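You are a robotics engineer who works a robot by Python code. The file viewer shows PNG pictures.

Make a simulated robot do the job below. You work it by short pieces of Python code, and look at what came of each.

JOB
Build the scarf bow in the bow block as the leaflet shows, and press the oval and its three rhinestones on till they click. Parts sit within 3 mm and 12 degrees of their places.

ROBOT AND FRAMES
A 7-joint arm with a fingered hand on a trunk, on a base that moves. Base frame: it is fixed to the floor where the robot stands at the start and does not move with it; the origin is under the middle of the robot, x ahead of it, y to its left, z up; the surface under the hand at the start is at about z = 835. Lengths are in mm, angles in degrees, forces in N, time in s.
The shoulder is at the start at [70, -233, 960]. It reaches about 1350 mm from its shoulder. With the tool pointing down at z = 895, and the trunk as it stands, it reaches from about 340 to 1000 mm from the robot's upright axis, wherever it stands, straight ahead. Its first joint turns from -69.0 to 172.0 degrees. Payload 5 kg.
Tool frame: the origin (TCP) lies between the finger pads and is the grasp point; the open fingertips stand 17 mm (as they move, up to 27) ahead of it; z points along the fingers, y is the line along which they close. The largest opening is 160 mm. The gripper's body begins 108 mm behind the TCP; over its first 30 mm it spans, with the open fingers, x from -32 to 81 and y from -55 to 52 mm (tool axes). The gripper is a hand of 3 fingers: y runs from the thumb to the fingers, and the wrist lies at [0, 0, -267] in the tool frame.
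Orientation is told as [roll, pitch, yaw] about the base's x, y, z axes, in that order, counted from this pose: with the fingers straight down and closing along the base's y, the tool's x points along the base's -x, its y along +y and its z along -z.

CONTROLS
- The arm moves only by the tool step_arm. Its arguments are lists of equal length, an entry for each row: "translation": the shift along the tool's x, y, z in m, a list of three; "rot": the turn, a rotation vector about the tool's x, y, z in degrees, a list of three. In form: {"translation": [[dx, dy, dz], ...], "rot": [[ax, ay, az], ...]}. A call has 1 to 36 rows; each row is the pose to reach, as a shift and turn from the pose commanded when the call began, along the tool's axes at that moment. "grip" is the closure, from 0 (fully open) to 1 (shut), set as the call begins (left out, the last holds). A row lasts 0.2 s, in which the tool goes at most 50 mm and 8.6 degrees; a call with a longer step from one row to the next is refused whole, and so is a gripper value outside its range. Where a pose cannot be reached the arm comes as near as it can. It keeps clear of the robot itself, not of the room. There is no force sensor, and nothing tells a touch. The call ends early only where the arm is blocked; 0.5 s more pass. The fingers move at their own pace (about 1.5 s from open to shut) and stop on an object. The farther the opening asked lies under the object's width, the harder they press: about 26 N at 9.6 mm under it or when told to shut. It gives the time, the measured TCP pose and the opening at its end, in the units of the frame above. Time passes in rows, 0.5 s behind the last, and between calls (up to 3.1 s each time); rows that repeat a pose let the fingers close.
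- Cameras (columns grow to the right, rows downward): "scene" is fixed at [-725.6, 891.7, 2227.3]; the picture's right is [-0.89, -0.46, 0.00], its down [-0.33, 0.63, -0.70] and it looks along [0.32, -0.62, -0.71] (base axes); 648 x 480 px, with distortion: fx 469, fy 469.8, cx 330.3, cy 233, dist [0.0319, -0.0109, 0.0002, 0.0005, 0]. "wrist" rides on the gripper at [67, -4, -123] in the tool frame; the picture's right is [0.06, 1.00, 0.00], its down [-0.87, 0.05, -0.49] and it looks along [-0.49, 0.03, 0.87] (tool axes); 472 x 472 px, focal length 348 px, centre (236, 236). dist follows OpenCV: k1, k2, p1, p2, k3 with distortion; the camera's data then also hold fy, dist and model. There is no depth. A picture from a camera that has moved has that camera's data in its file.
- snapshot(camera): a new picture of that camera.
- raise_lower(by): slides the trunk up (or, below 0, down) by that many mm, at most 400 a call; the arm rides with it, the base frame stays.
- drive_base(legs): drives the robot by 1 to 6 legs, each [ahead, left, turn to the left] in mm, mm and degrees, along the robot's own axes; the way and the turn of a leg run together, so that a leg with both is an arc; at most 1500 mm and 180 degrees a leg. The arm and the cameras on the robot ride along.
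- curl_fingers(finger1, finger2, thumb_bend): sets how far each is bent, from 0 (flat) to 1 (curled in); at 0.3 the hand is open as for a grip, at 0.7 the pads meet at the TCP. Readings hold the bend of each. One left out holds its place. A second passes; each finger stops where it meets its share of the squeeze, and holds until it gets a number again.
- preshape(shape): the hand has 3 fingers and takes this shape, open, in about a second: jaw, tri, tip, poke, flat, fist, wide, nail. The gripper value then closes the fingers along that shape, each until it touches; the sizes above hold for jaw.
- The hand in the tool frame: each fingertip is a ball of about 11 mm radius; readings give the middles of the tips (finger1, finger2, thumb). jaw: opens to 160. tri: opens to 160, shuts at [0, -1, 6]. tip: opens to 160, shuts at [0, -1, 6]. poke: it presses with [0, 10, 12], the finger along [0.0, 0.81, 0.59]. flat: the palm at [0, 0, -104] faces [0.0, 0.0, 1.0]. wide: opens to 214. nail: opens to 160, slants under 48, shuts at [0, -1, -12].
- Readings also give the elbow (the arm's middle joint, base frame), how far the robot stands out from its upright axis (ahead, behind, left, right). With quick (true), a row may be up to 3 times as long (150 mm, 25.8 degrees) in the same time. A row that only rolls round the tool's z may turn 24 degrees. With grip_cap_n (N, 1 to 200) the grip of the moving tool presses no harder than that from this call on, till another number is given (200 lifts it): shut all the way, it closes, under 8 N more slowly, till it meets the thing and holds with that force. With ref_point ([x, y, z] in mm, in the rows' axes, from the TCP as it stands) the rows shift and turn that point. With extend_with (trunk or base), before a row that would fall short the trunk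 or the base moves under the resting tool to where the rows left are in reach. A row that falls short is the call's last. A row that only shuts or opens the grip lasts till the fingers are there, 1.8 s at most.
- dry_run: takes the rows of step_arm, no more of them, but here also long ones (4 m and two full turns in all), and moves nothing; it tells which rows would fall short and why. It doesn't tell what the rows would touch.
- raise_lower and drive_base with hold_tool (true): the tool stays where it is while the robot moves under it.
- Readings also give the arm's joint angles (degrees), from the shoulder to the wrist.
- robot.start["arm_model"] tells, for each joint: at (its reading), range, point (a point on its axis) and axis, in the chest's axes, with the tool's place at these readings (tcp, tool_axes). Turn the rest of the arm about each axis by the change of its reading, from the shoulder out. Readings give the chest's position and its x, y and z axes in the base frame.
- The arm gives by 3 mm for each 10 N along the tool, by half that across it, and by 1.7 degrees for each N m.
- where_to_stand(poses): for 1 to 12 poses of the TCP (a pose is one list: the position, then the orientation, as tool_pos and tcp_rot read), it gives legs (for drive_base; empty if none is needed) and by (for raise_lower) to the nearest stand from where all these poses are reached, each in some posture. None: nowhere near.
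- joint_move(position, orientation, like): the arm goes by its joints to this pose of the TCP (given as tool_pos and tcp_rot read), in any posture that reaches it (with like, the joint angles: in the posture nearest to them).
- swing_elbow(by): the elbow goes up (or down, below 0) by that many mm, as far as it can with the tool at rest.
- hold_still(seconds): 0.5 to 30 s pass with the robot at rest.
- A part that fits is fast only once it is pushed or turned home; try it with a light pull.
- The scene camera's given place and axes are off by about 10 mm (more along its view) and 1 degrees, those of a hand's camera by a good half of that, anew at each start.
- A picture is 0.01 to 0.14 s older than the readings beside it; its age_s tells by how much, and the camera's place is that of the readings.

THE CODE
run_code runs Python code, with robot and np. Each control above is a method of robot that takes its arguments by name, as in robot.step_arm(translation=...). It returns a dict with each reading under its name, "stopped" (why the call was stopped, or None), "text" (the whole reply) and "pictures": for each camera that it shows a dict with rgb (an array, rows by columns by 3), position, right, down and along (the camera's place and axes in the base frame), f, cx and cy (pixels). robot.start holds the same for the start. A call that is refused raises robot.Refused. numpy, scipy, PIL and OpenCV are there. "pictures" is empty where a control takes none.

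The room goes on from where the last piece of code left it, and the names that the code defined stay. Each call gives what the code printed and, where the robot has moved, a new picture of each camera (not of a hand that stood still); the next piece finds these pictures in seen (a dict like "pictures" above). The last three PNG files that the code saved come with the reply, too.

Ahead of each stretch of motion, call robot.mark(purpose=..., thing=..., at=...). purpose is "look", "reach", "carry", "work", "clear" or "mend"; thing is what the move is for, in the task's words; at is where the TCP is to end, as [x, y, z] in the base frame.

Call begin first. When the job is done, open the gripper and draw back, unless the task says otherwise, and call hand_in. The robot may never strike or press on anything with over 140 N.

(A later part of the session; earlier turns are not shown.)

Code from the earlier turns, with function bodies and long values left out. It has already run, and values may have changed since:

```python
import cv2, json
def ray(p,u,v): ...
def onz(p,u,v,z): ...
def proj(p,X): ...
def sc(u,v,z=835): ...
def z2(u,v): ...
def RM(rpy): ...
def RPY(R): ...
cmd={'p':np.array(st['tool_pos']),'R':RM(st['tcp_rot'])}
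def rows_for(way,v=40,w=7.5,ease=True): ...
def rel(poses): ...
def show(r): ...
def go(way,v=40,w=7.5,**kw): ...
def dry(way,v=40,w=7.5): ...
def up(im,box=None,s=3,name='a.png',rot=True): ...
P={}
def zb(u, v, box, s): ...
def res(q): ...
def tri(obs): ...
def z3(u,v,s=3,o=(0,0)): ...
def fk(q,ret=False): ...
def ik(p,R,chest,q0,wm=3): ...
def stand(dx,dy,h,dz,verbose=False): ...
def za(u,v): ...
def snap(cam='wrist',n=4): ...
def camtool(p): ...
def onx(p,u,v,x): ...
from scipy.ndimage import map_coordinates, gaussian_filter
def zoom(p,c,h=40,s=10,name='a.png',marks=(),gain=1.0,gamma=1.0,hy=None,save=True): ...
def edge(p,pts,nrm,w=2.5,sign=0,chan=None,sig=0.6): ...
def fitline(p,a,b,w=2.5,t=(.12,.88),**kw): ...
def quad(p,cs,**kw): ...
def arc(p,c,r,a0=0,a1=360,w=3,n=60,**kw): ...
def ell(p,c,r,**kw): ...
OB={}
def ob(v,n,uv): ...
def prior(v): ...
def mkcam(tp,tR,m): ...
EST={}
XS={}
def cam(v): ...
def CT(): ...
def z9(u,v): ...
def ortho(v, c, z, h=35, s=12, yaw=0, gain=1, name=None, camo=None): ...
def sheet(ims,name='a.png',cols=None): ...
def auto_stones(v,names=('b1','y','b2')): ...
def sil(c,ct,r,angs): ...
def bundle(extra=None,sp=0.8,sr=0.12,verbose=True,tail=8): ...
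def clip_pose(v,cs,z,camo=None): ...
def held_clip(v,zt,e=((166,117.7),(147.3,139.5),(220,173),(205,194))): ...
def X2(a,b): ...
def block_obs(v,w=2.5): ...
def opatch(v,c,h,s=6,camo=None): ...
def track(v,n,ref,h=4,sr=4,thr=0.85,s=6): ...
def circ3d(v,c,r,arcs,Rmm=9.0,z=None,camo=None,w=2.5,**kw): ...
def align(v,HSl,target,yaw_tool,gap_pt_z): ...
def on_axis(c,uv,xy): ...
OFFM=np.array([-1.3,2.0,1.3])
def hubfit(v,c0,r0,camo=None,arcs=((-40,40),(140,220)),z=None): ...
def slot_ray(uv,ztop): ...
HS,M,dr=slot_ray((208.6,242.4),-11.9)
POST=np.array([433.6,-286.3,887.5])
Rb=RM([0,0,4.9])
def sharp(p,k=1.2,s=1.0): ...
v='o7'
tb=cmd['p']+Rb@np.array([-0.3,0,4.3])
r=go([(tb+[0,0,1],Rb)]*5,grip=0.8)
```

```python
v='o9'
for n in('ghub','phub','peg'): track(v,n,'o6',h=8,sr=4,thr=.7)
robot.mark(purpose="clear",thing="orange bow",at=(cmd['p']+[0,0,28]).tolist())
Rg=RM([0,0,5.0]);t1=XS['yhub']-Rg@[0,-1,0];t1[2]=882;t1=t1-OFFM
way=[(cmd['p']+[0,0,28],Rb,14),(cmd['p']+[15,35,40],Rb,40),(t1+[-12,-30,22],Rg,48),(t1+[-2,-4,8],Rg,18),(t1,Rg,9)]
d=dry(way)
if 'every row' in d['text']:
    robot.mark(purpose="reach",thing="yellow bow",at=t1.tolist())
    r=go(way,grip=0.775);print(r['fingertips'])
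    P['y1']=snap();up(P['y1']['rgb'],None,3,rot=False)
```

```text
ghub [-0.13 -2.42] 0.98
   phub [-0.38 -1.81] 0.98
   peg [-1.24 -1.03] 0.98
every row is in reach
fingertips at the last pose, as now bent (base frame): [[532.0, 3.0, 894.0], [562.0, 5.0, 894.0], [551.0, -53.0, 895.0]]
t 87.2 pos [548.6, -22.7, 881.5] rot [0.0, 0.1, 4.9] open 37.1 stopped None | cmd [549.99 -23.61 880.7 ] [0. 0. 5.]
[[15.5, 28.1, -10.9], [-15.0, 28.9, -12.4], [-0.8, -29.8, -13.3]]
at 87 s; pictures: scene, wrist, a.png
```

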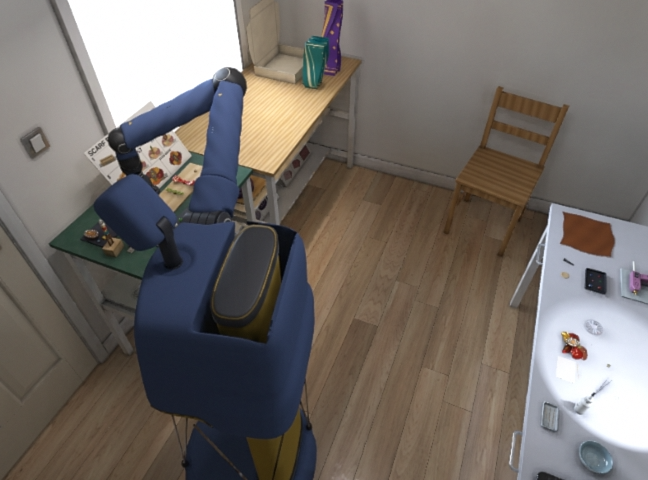

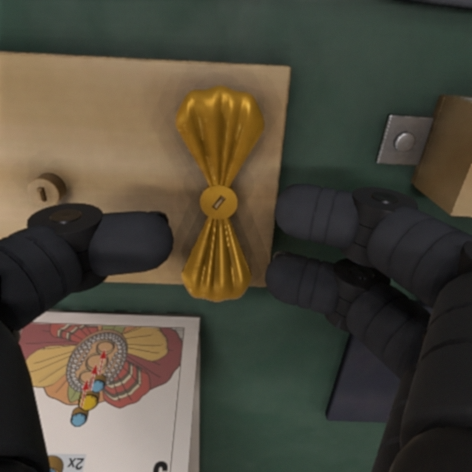

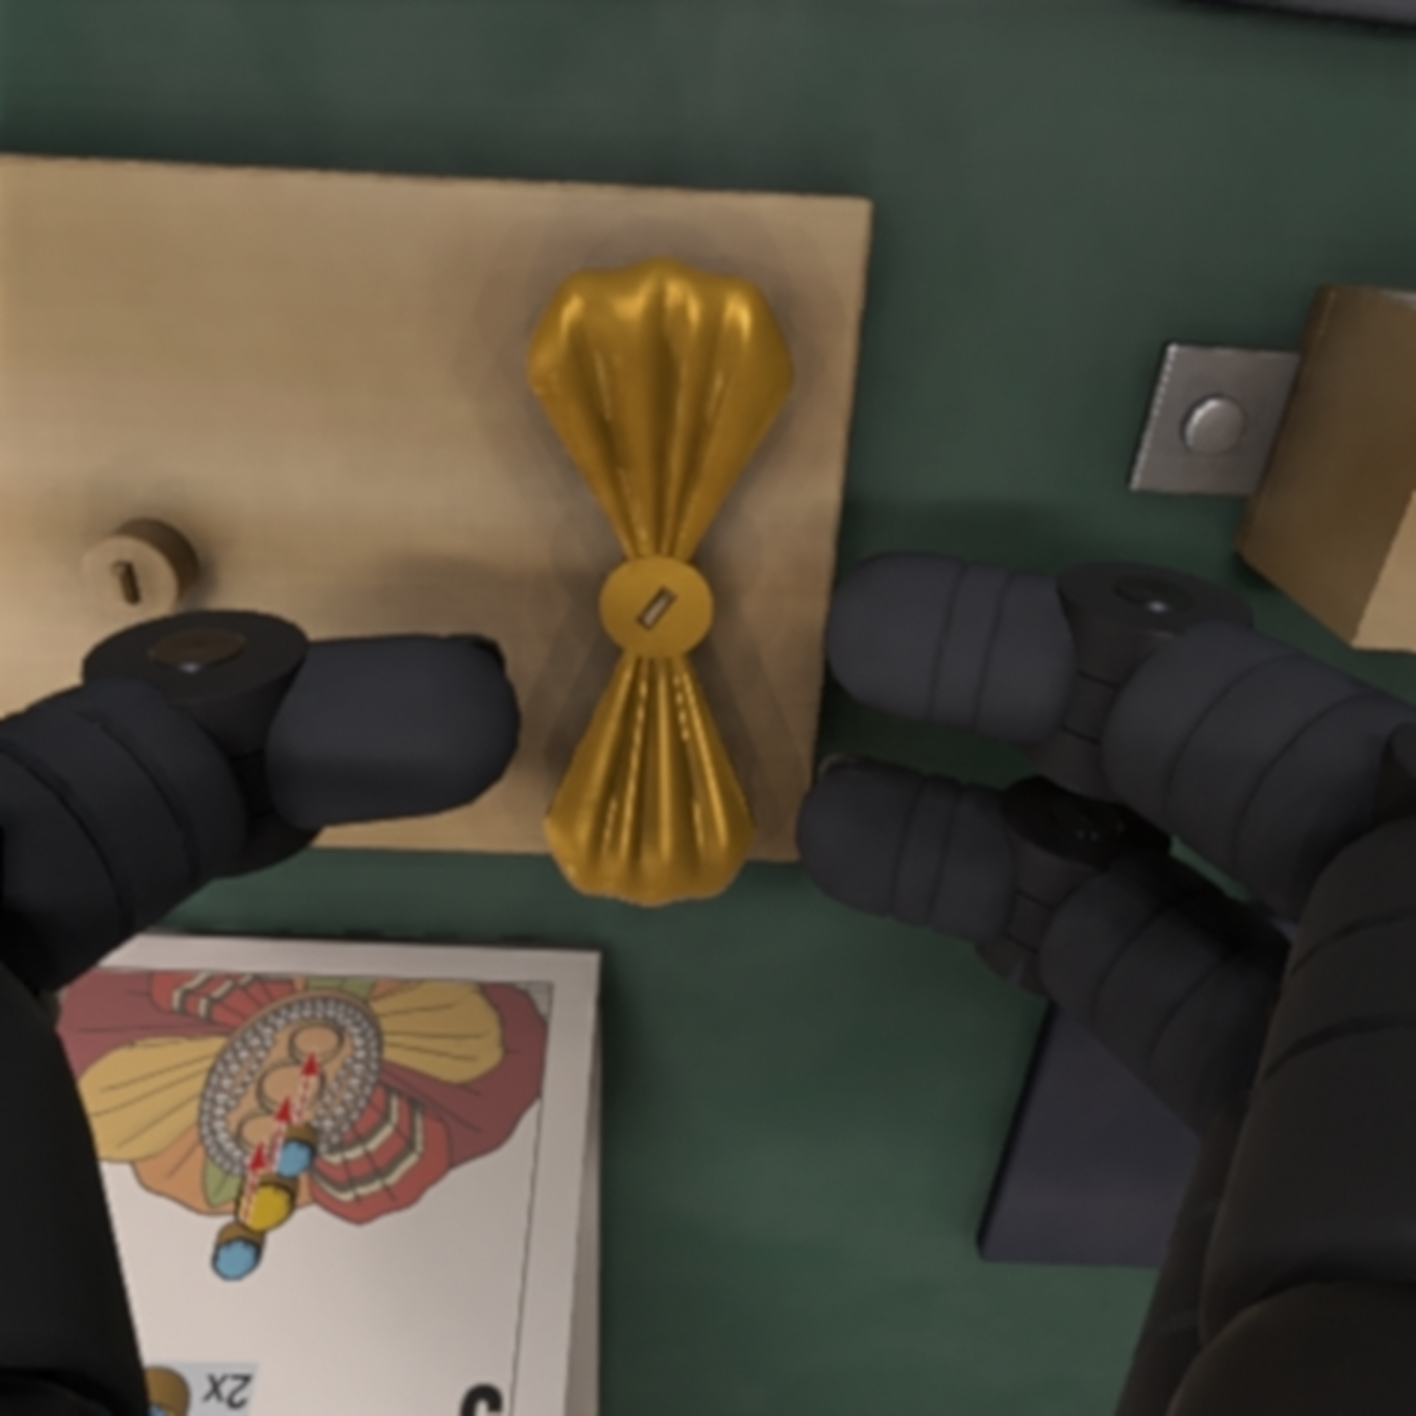

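```python
v='y1'
ob(v,'yhub',z3(657,608));ob(v,'leafBL',z3(601,953));ob(v,'woodL',z3(873,199));ob('r1','woodL',z3(1416,241))
OB.pop('woodL');ob(v,'woodL',z3(873,199));XS['woodL']=onz(cam(v),*z3(873,199),842.5)
ob(v,'t2a',z3(1170,343));XS['t2a']=onz(cam(v),*z3(1170,343),840)
bundle(tail=2);c=cam(v);print(XS['yhub'],hubfit(v,z3(657,607),19,c))
hub=XS['yhub'].copy();tA,tB=onz(c,*z3(662,256),hub[2]+1),onz(c,*z3(650,906),hub[2]+1);yw=np.degrees(np.arctan2(*(tB-tA)[1::-1]));print(yw,(tA+tB)/2)
tg,Rg=align(v,np.array([0,-0.5,-9.0]),hub,yw,hub[2]);print(tg,RPY(Rg))
assert np.linalg.norm(tg[:2]-cmd['p'][:2])<5 and 840<tg[2]<850
robot.mark(purpose="reach",thing="yellow bow",at=tg.tolist())
r=go([(tg+[0,0,18],Rg,12),(tg+[0,0,4],Rg,7),(tg,Rg,2)])
v='y2';P[v]=snap();zoom(P[v],(215,230),110,4,hy=140,gain=1.3);print(r['fingertips'],r['chest axes'])
for n in('leafBL','woodL','t2a'): track(v,n,'y1',h=4,sr=4,thr=.7)
track(v,'yhub','y1',h=7,sr=4)
bundle(tail=2);print('hub in tool',EST[v][1].T@(XS['yhub']-EST[v][0]),XS['yhub'],hubfit(v,OB['yhub'][v],22.8))
```

```text
mount [ 2.72  4.55 -5.17 -0.08  0.36  0.2  -0.02] +- [0.34 0.36 0.45 0.09 0.08 0.06 0.1 ] cost 127.3
tabc [816.91 263.16 833.1 ] max err 1.3 hi
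grid1 [ 663.46 -284.78  847.79] max err 1.0 leaf
o9 est-cmd [-1.73  2.58  3.09] [-0.    0.02  0.09]
y1 est-cmd [-1.21  1.8   0.68] [-0.03  0.05 -0.26]
[548.69 -23.46 855.75] (array([548.21, -23.88, 856.75]), np.float64(0.04440612487870426))
5.857349520912333 [552.95 -23.44 856.75]
[549.84 -24.76 846.08] [0.   0.   6.12]
t 88.8 pos [548.7, -23.0, 848.1] rot [0.1, 0.0, 5.8] open 37.1 stopped None | cmd [549.84 -24.76 846.08] [0.   0.   6.12]
a.png origin (105, 90) scale 4
[[15.5, 28.1, -10.9], [-15.0, 28.9, -12.4], [-0.8, -29.8, -13.3]] [[0.9492, 0.3148, -0.0024], [-0.3148, 0.9491, 0.0061], [0.0042, -0.005, 1.0]]
   leafBL [0.42 0.52] 1.0
   woodL [-0.35  0.54] 1.0
   t2a [-0.28  0.58] 0.97
   yhub [-0.1   0.52] 0.87
mount [ 2.7   4.55 -5.17 -0.07  0.36  0.21 -0.02] +- [0.34 0.35 0.45 0.09 0.08 0.06 0.1 ] cost 128.8
tabc [816.93 263.19 833.08] max err 1.3 hi
grid1 [ 663.52 -284.76  847.73] max err 1.0 leaf
y1 est-cmd [-1.31  1.74  0.83] [-0.03  0.04 -0.23]
y2 est-cmd [-1.01  0.88  1.85] [ 0.05  0.13 -0.35]
hub in tool [ 0.18  0.32 -7.86] [548.63 -23.58 855.79] (array([ 0.87, -0.09, -8.9 ]), np.float64(0.05546973550381342))
at 89 s; pictures: scene, wrist, a.png
```

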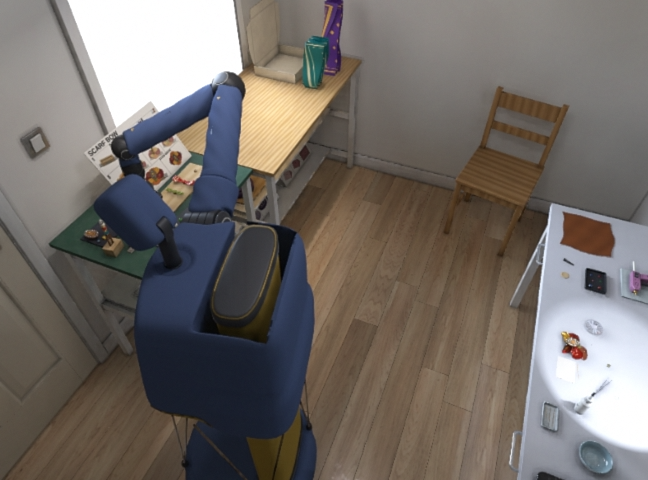

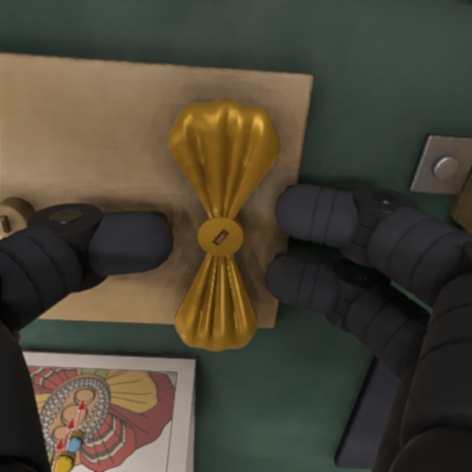

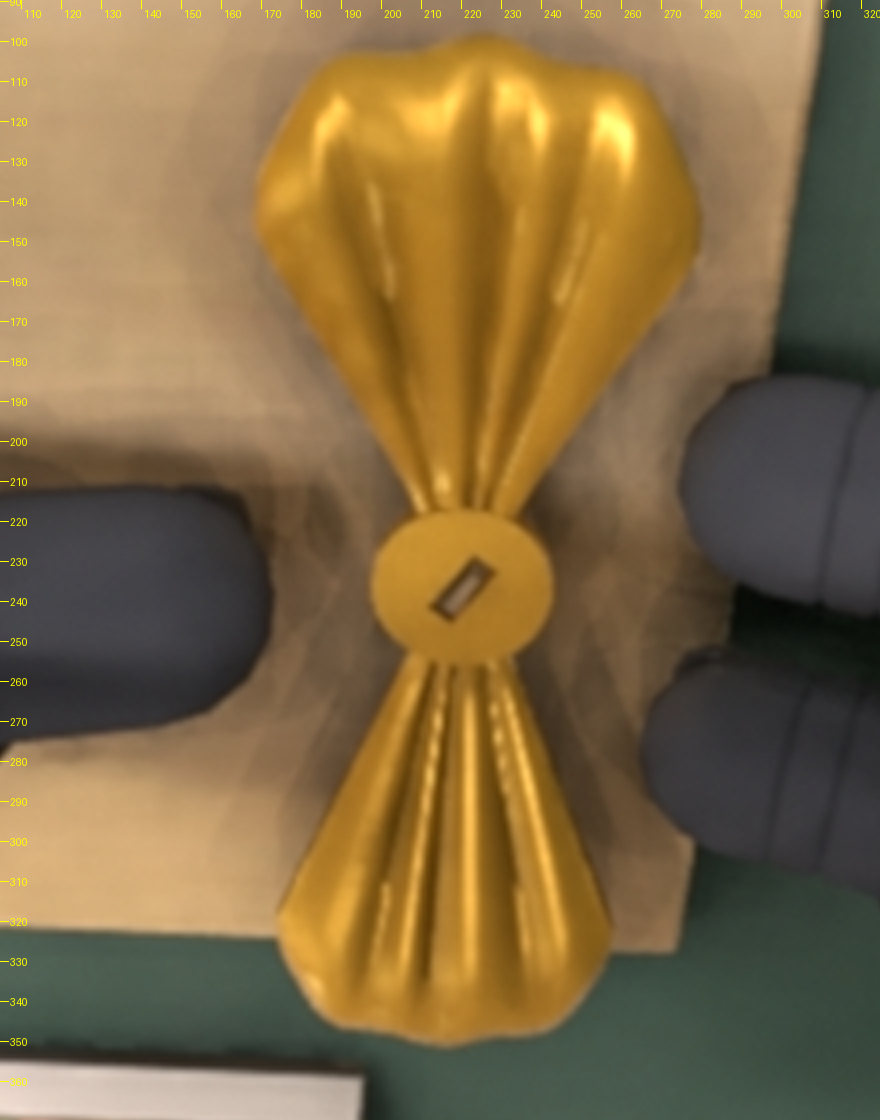

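```python
tg=cmd['p']+Rg@[0.2,0.4,0.6]
r=go([(tg,Rg)])
r=go([(tg,Rg)],grip=1,grip_cap_n=2.0);print(r['fingertips'])
P['y3']=snap()
sheet([zoom(P[v],(220,225),80,5,hy=135,gain=1.4,save=False) for v in('y3',)])
```

```text
t 89.4 pos [548.6, -21.4, 845.7] rot [0.1, -0.1, 5.8] open 37.1 stopped None | cmd [549.6  -24.39 845.48] [0.   0.   6.12]
t 90.8 pos [548.4, -21.2, 846.1] rot [0.1, -0.1, 5.8] open 13.0 stopped None | cmd [549.6  -24.39 845.48] [0.   0.   6.12]
[[14.9, 16.1, -11.5], [-15.5, 15.4, -11.0], [0.0, -22.0, -13.0]]
at 91 s; pictures: scene, wrist, a.png
```

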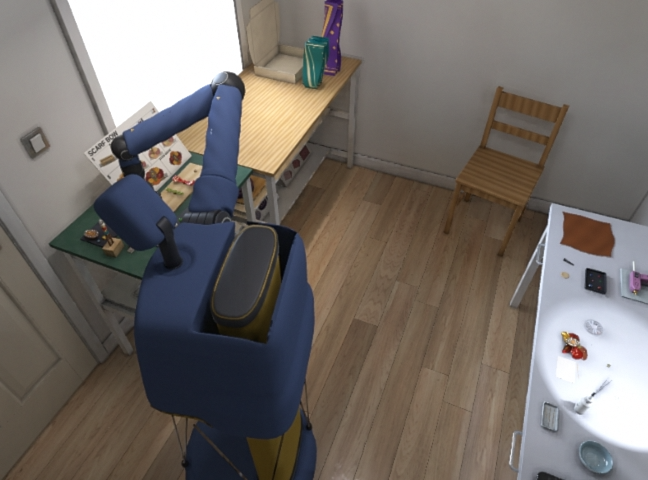

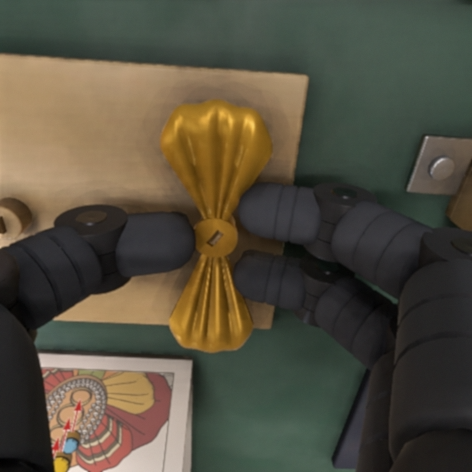

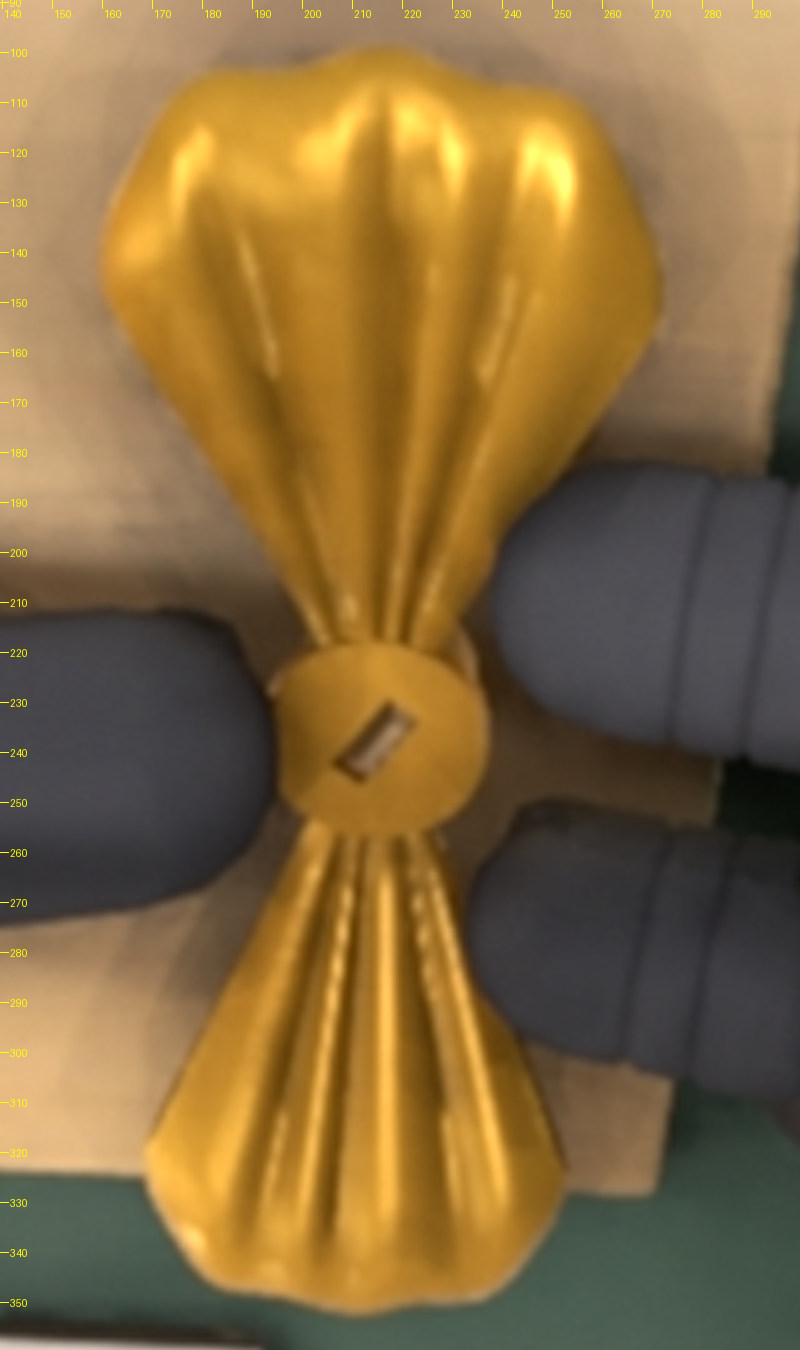

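```python
robot.mark(purpose="carry",thing="yellow bow",at=(tg+[0,0,5]).tolist())
r=go([(tg+[0,0,5],Rg,1.7)]);print(r['fingertips'])
P['y4']=snap()
def shift(a,b,c,h=12):
    A=P[a]['rgb'][int(c[1])-h:int(c[1])+h,int(c[0])-h:int(c[0])+h].astype(np.float32).mean(2)
    B=P[b]['rgb'][int(c[1])-h-8:int(c[1])+h+8,int(c[0])-h-8:int(c[0])+h+8].astype(np.float32).mean(2)
    m=cv2.matchTemplate(B,A,cv2.TM_CCOEFF_NORMED);i,j=np.unravel_index(m.argmax(),m.shape)
    if not(0<i<16 and 0<j<16): return None
    sub=lambda a,b,c:(a-c)/(2*(a-2*b+c))
    return np.array([j+sub(*m[i,j-1:j+2])-8,i+sub(*m[i-1:i+2,j])-8]),round(float(m.max()),2)
for c_ in [(215,237),(178,118),(250,122),(178,335),(240,335)]: print(c_,shift('y3','y4',c_))
sheet([zoom(P[v],(220,225),80,4,hy=135,gain=1.4,save=False) for v in('y3','y4')])
```

```text
t 91.9 pos [548.2, -23.3, 850.6] rot [0.2, -0.1, 5.8] open 11.6 stopped None | cmd [549.6  -24.39 850.48] [0.   0.   6.12]
[[15.1, 14.3, -12.2], [-15.7, 13.9, -12.0], [0.2, -20.3, -14.0]]
(215, 237) (array([ 0.07, -2.18]), 0.68)
(178, 118) (array([-6.21,  1.36]), 0.69)
(250, 122) None
(178, 335) (array([-0.79, -6.36]), 0.86)
(240, 335) (array([-6.  ,  2.54]), 0.8)
at 92 s; pictures: scene, wrist, a.png
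```

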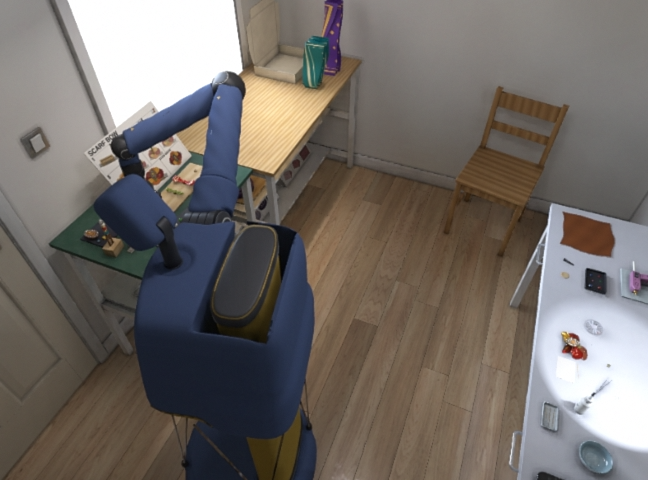

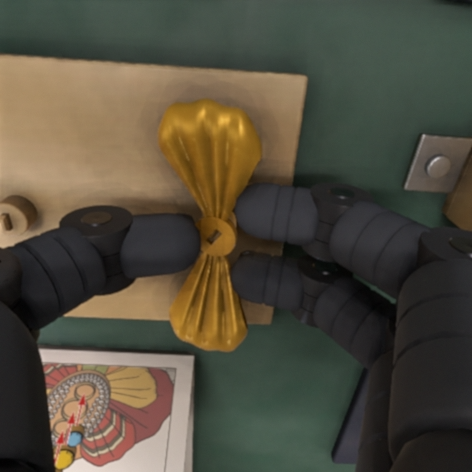

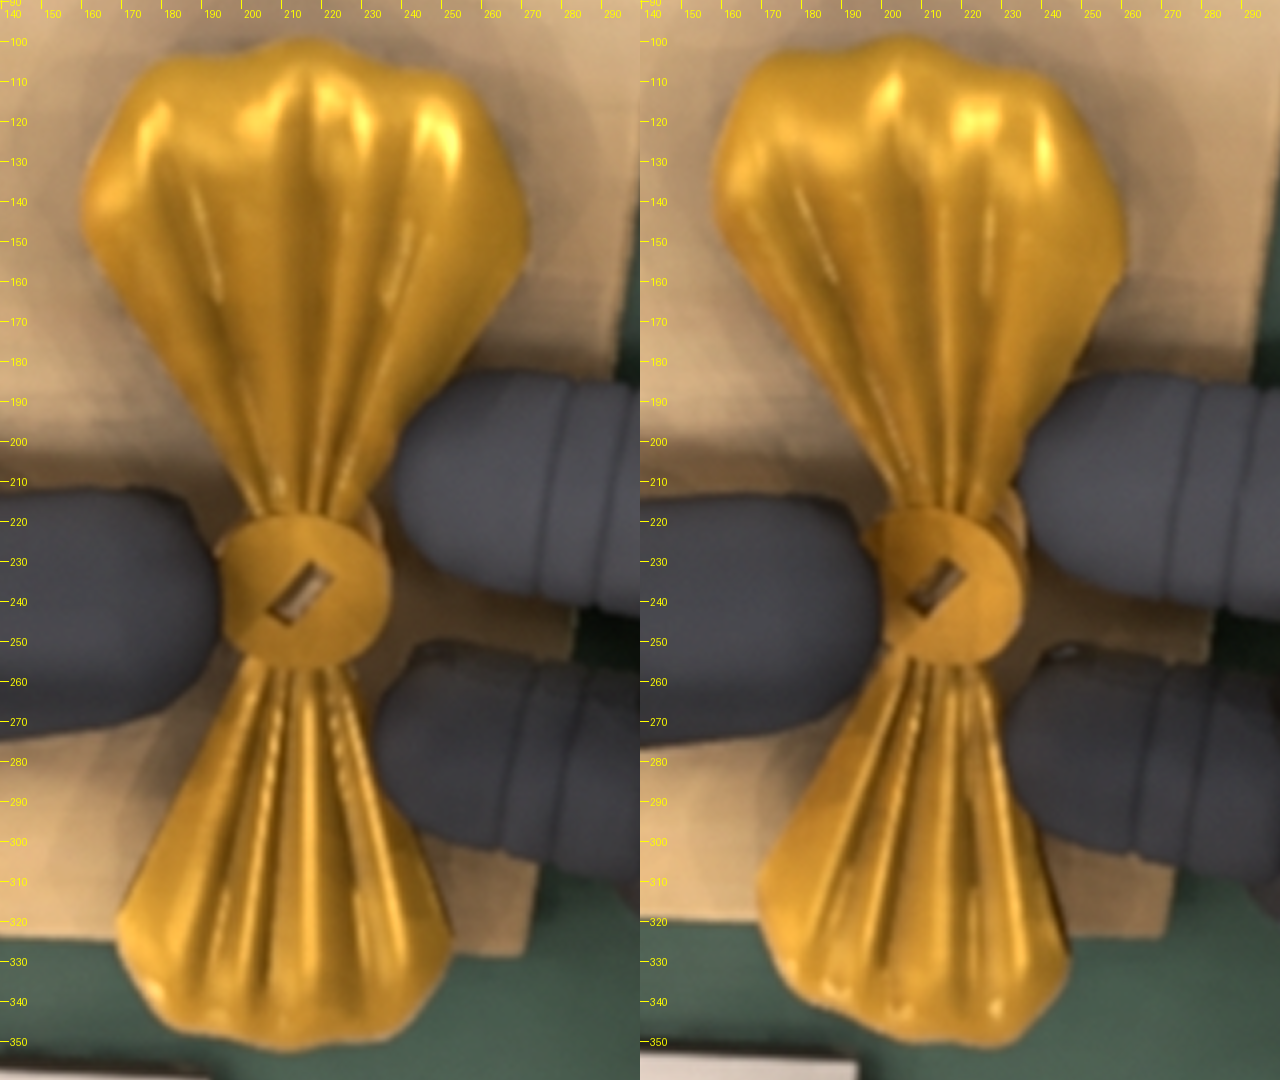

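```python
robot.mark(purpose="mend",thing="yellow bow",at=tg.tolist())
r=go([(tg+[0,0,0.7],Rg,1.5)])
P['y5']=snap()
r=go([(tg+[0,0,0.7],Rg),(tg+[0,0,0.7],Rg),(tg+[0,0,6],Rg,2)],grip=0.82);print(r['fingertips'])
v='y6';P[v]=snap()
sheet([zoom(P[v],(220,225),80,4,hy=135,gain=1.4,save=False) for v in('y5','y6')])
```

```text
t 92.8 pos [549.1, -22.7, 849.0] rot [0.1, -0.1, 5.8] open 10.3 stopped None | cmd [549.6  -24.39 846.18] [0.   0.   6.12]
t 94.9 pos [548.5, -23.1, 854.3] rot [0.2, -0.1, 5.8] open 28.6 stopped None | cmd [549.6  -24.39 851.48] [0.   0.   6.12]
[[14.9, 25.5, -11.8], [-14.4, 24.9, -11.3], [0.3, -25.5, -13.1]]
at 95 s; pictures: scene, wrist, a.png
```

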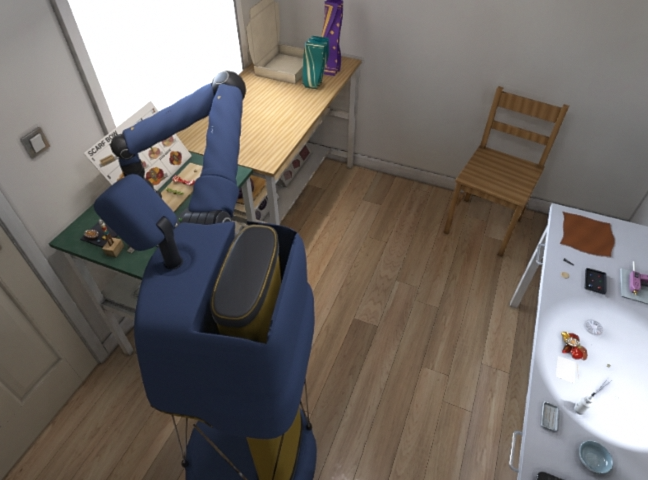

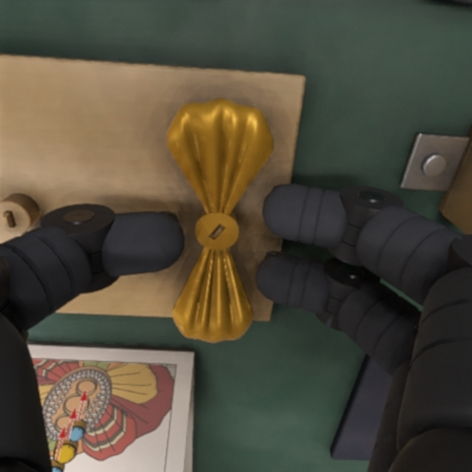

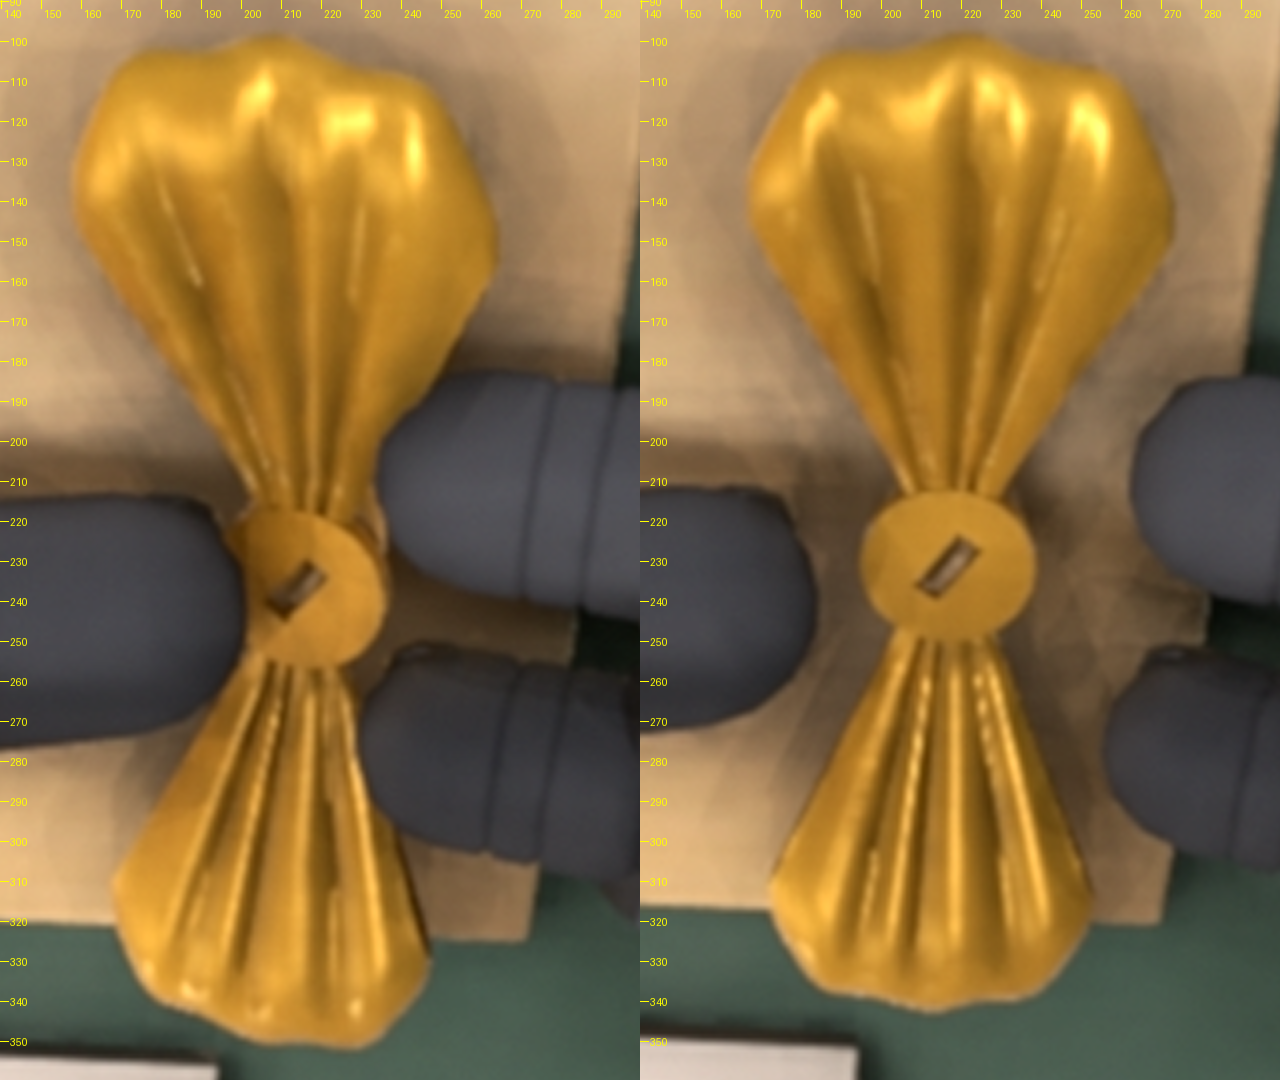

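```python
for v in('y3','y4','y5','y6'):
    for n in('leafBL','woodL','t2a'): track(v,n,'y2',h=4,sr=4,thr=.7)
track('y6','yhub','y2',h=7,sr=4)
bundle(tail=5);v='y6';print('hub in tool',EST[v][1].T@(XS['yhub']-EST[v][0]),XS['yhub'],hubfit(v,OB['yhub'][v],22))
```

```text
leafBL [-1.03  1.08] 1.0
   woodL [-0.34  0.78] 1.0
   t2a [-0.52  0.44] 0.98
   leafBL [ 0.32 -0.62] 1.0
   woodL [-0.01 -1.07] 1.0
   t2a [-0.25 -0.78] 0.97
   leafBL [-0.22  0.02] 1.0
   woodL [-0.19 -0.45] 1.0
   t2a [-0.22 -0.4 ] 0.96
   leafBL [ 0.86 -0.19] 1.0
   woodL [-0.04 -0.47] 1.0
   t2a [-0.1   0.03] 0.97
   yhub [ 0.31 -0.61] 0.92
mount [ 2.68  4.57 -5.18 -0.06  0.35  0.21 -0.02] +- [0.33 0.35 0.45 0.08 0.08 0.06 0.1 ] cost 134.6
tabc [816.97 263.22 833.  ] max err 1.3 hi
grid1 [ 663.56 -284.77  847.66] max err 1.0 leaf
yhub [548.56 -23.81 855.81] max err 1.1 c1
y2 est-cmd [-1.07  0.7   1.89] [ 0.06  0.12 -0.27]
y3 est-cmd [-1.15  2.06  1.73] [ 0.11 -0.02 -0.29]
y4 est-cmd [-1.48  1.45  0.39] [ 0.1  -0.01 -0.36]
y5 est-cmd [-0.69  1.46  3.24] [ 0.07 -0.05 -0.31]
y6 est-cmd [-1.76  1.74  2.07] [ 0.08 -0.02 -0.32]
hub in tool [-0.6  -1.23 -2.26] [548.56 -23.81 855.81] (array([ 0.33, -1.71, -3.49]), np.float64(0.06598919212707169))
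at 95 s; pictures: none, as the robot has not moved
```

```python
tg=cmd['p']+Rg@[-0.3,0.3,1.1]
r=go([(tg,Rg)])
r=go([(tg,Rg)],grip=1,grip_cap_n=5.0);print(r['fingertips'])
P['y7']=snap()
sheet([zoom(P[v],(220,225),80,4,hy=135,gain=1.4,save=False) for v in('y6','y7')])
```

```text
t 95.6 pos [548.5, -23.1, 851.9] rot [0.1, -0.1, 5.8] open 28.6 stopped None | cmd [549.86 -24.06 850.38] [0.   0.   6.12]
t 97.0 pos [548.6, -23.3, 852.2] rot [0.2, -0.1, 5.8] open 8.9 stopped None | cmd [549.86 -24.06 850.38] [0.   0.   6.12]
[[15.2, 14.0, -11.9], [-15.0, 14.0, -12.6], [0.0, -18.6, -12.9]]
at 97 s; pictures: scene, wrist, a.png
```

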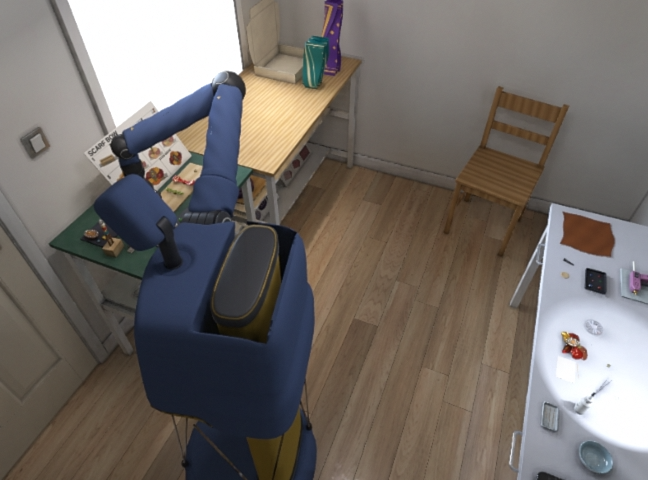

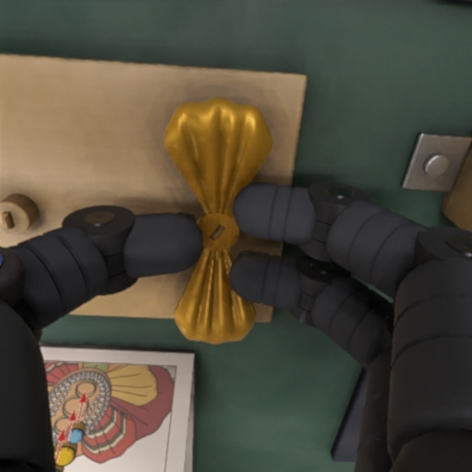

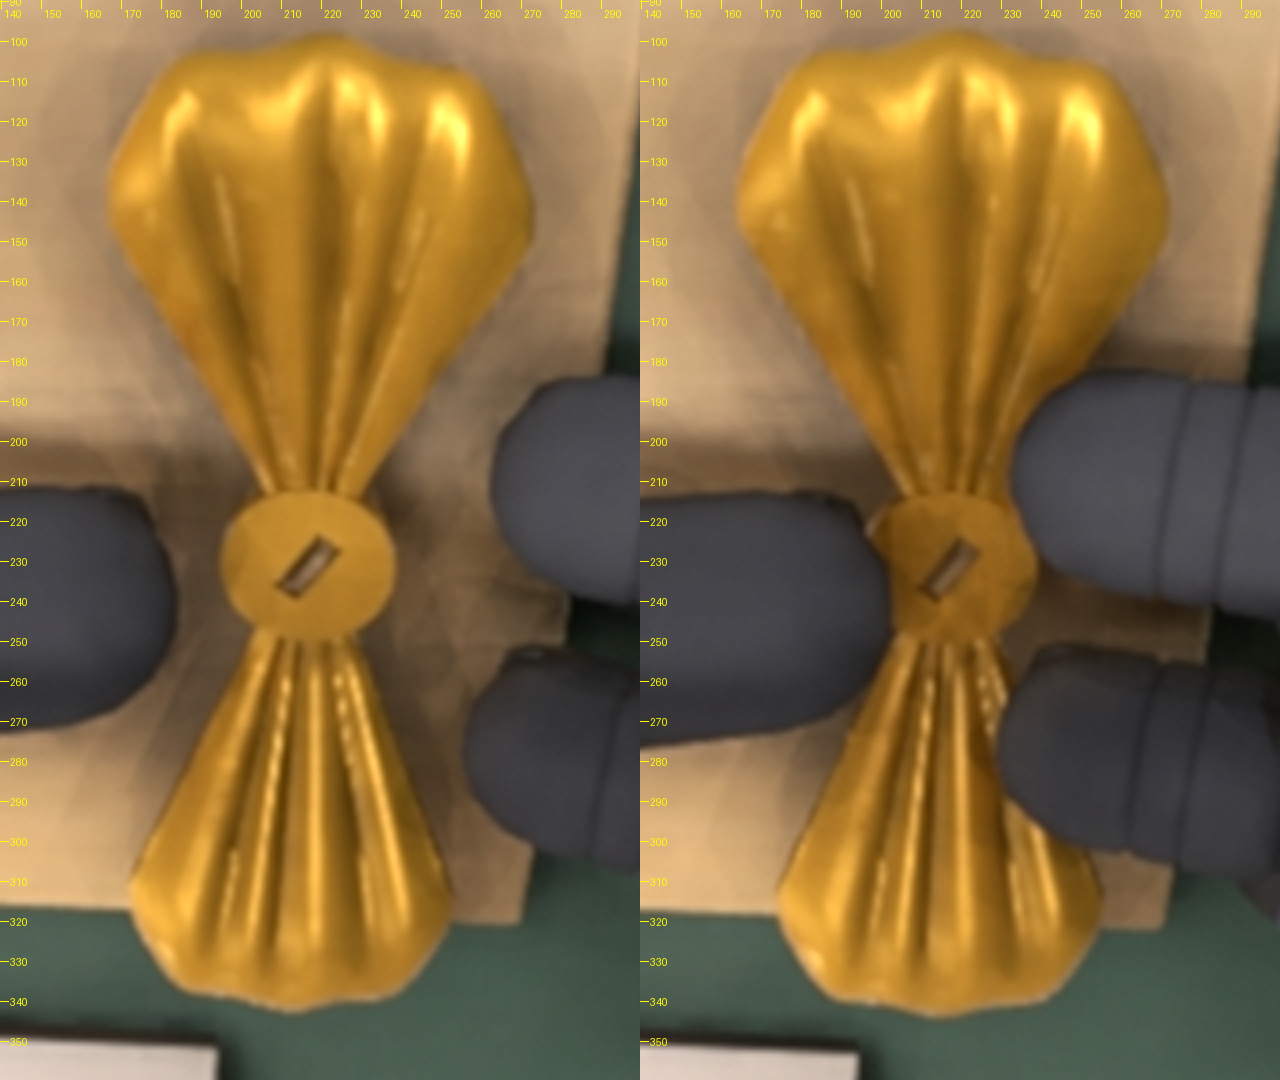

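```python
robot.mark(purpose="mend",thing="yellow bow",at=(tg+[0,0,5]).tolist())
r=go([(tg+[0,0,5],Rg,1.7)]);print(r['fingertips'])
P['y8']=snap()
for c_ in [(217,232),(178,118),(250,122),(183,328),(240,328)]: print(c_,shift('y7','y8',c_))
sheet([zoom(P[v],(220,225),80,4,hy=135,gain=1.4,save=False) for v in('y7','y8')])
```

```text
t 97.9 pos [547.8, -22.9, 857.1] rot [0.2, -0.1, 5.8] open 8.6 stopped None | cmd [549.86 -24.06 855.38] [0.   0.   6.12]
[[15.3, 13.7, -11.6], [-15.4, 13.6, -11.2], [0.0, -18.6, -12.9]]
(217, 232) (array([ 1.44, -0.08]), 0.82)
(178, 118) (array([ 1.91, -0.55]), 0.96)
(250, 122) (array([1.39, 0.07]), 0.99)
(183, 328) (array([ 1.26, -0.48]), 0.95)
(240, 328) (array([ 1.26, -0.75]), 0.98)
at 98 s; pictures: scene, wrist, a.png
```

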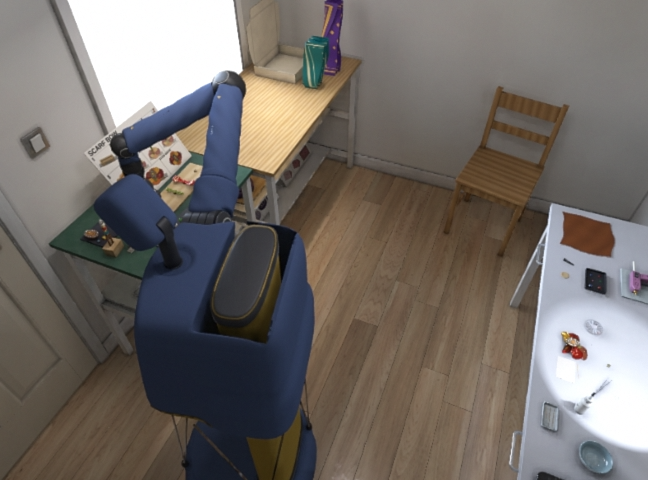

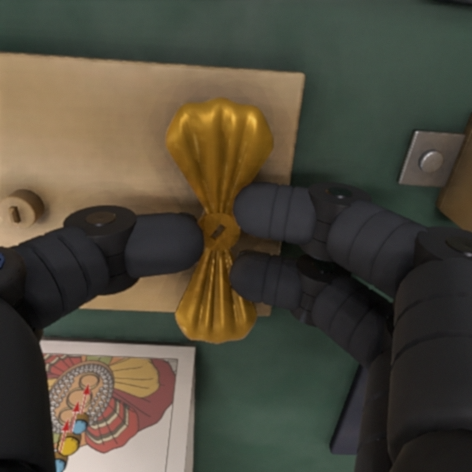

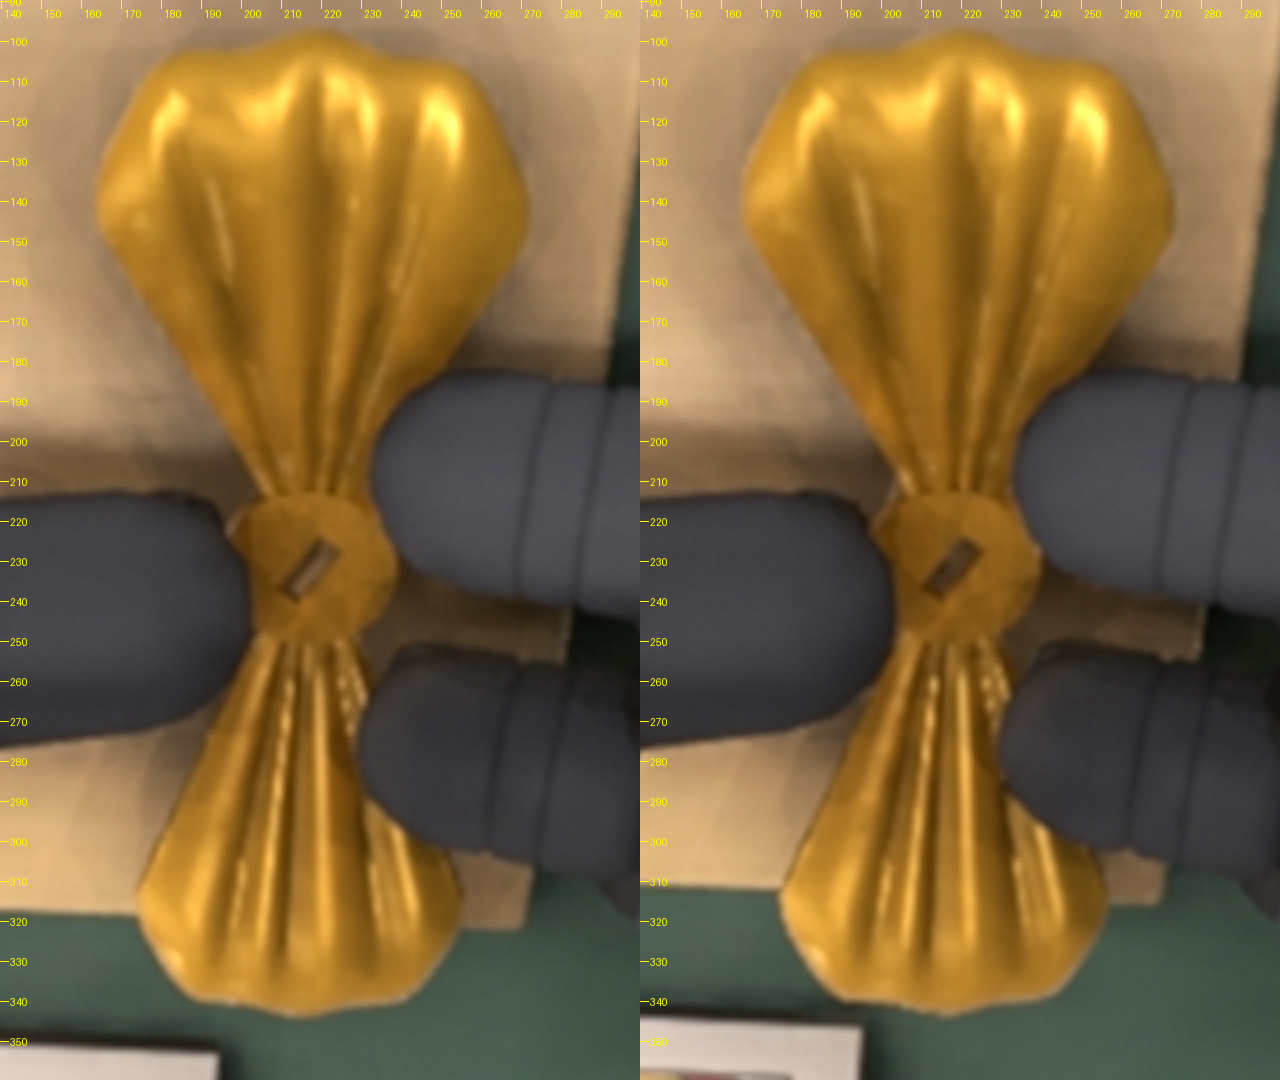

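```python
C=CT()
HS,M,dr=slot_ray((217.7,231.8),-3.4)
tA,tB=onz(C,220.5,97,-11),onz(C,215,343.5,-11);a_t=np.degrees(np.arctan2(*(tA-tB)[1::-1]));print(HS,a_t,(tA+tB)/2)
L1=fitline(P['y7'],(208.7,236.3),(219,224),w=1.2);L2=fitline(P['y7'],(213.7,239.8),(224.3,227.5),w=1.2)
for L in(L1,L2):
    A,B=[onz(C,*X2(L,[0,1,-y]),-3.4) for y in(238,226)];print('slot dir',np.degrees(np.arctan2(*(B-A)[1::-1])))
POST=np.array([433.9,-286.0,887.5]);OFFB=np.array([-1.8,2.4,2.0])
Rb=RM([0,0,-50.4+a_t+0.1]);tb=POST-Rb@(M+dr*6.0)-OFFB;print(tb)
way=[(tg+[-3,-3,30],Rg,13),(tg+[-25,-55,55],RM([0,0,-5]),35),(tb+[18,40,26],RM([0,0,-46]),42),(tb+[2,4,13],Rb,20),(tb,Rb,7)]
d=dry(way)
if 'every row' in d['text']:
    robot.mark(purpose="carry",thing="yellow bow",at=tb.tolist())
    r=go(way);print(r['fingertips'])
    P['y9']=snap(n=8);up(P['y9']['rgb'],None,3,rot=False);zoom(sharp(P['y9']),(218,232),24,18,'b.png',gain=1.8);
```

```text
[ 0.04 -1.21 -3.4 ] -0.8976185107216142 [ -1.39  -1.07 -11.  ]
slot dir 32.41038245820143
slot dir 46.57809350367243
[ 434.68 -285.04  889.1 ]
every row is in reach
fingertips at the last pose, as now bent (base frame): [[435.0, -263.0, 902.0], [453.0, -286.0, 902.0], [418.0, -295.0, 904.0]]
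t 101.3 pos [433.0, -282.9, 890.1] rot [-0.2, 0.0, -51.1] open 8.5 stopped None | cmd [ 434.68 -285.04  889.1 ] [  0.    0.  -51.2]
[[15.3, 13.7, -11.6], [-15.4, 13.6, -11.2], [0.6, -18.3, -13.6]]
b.png origin (194, 208) scale 18
at 101 s; pictures: scene, wrist, a.png, b.png
```

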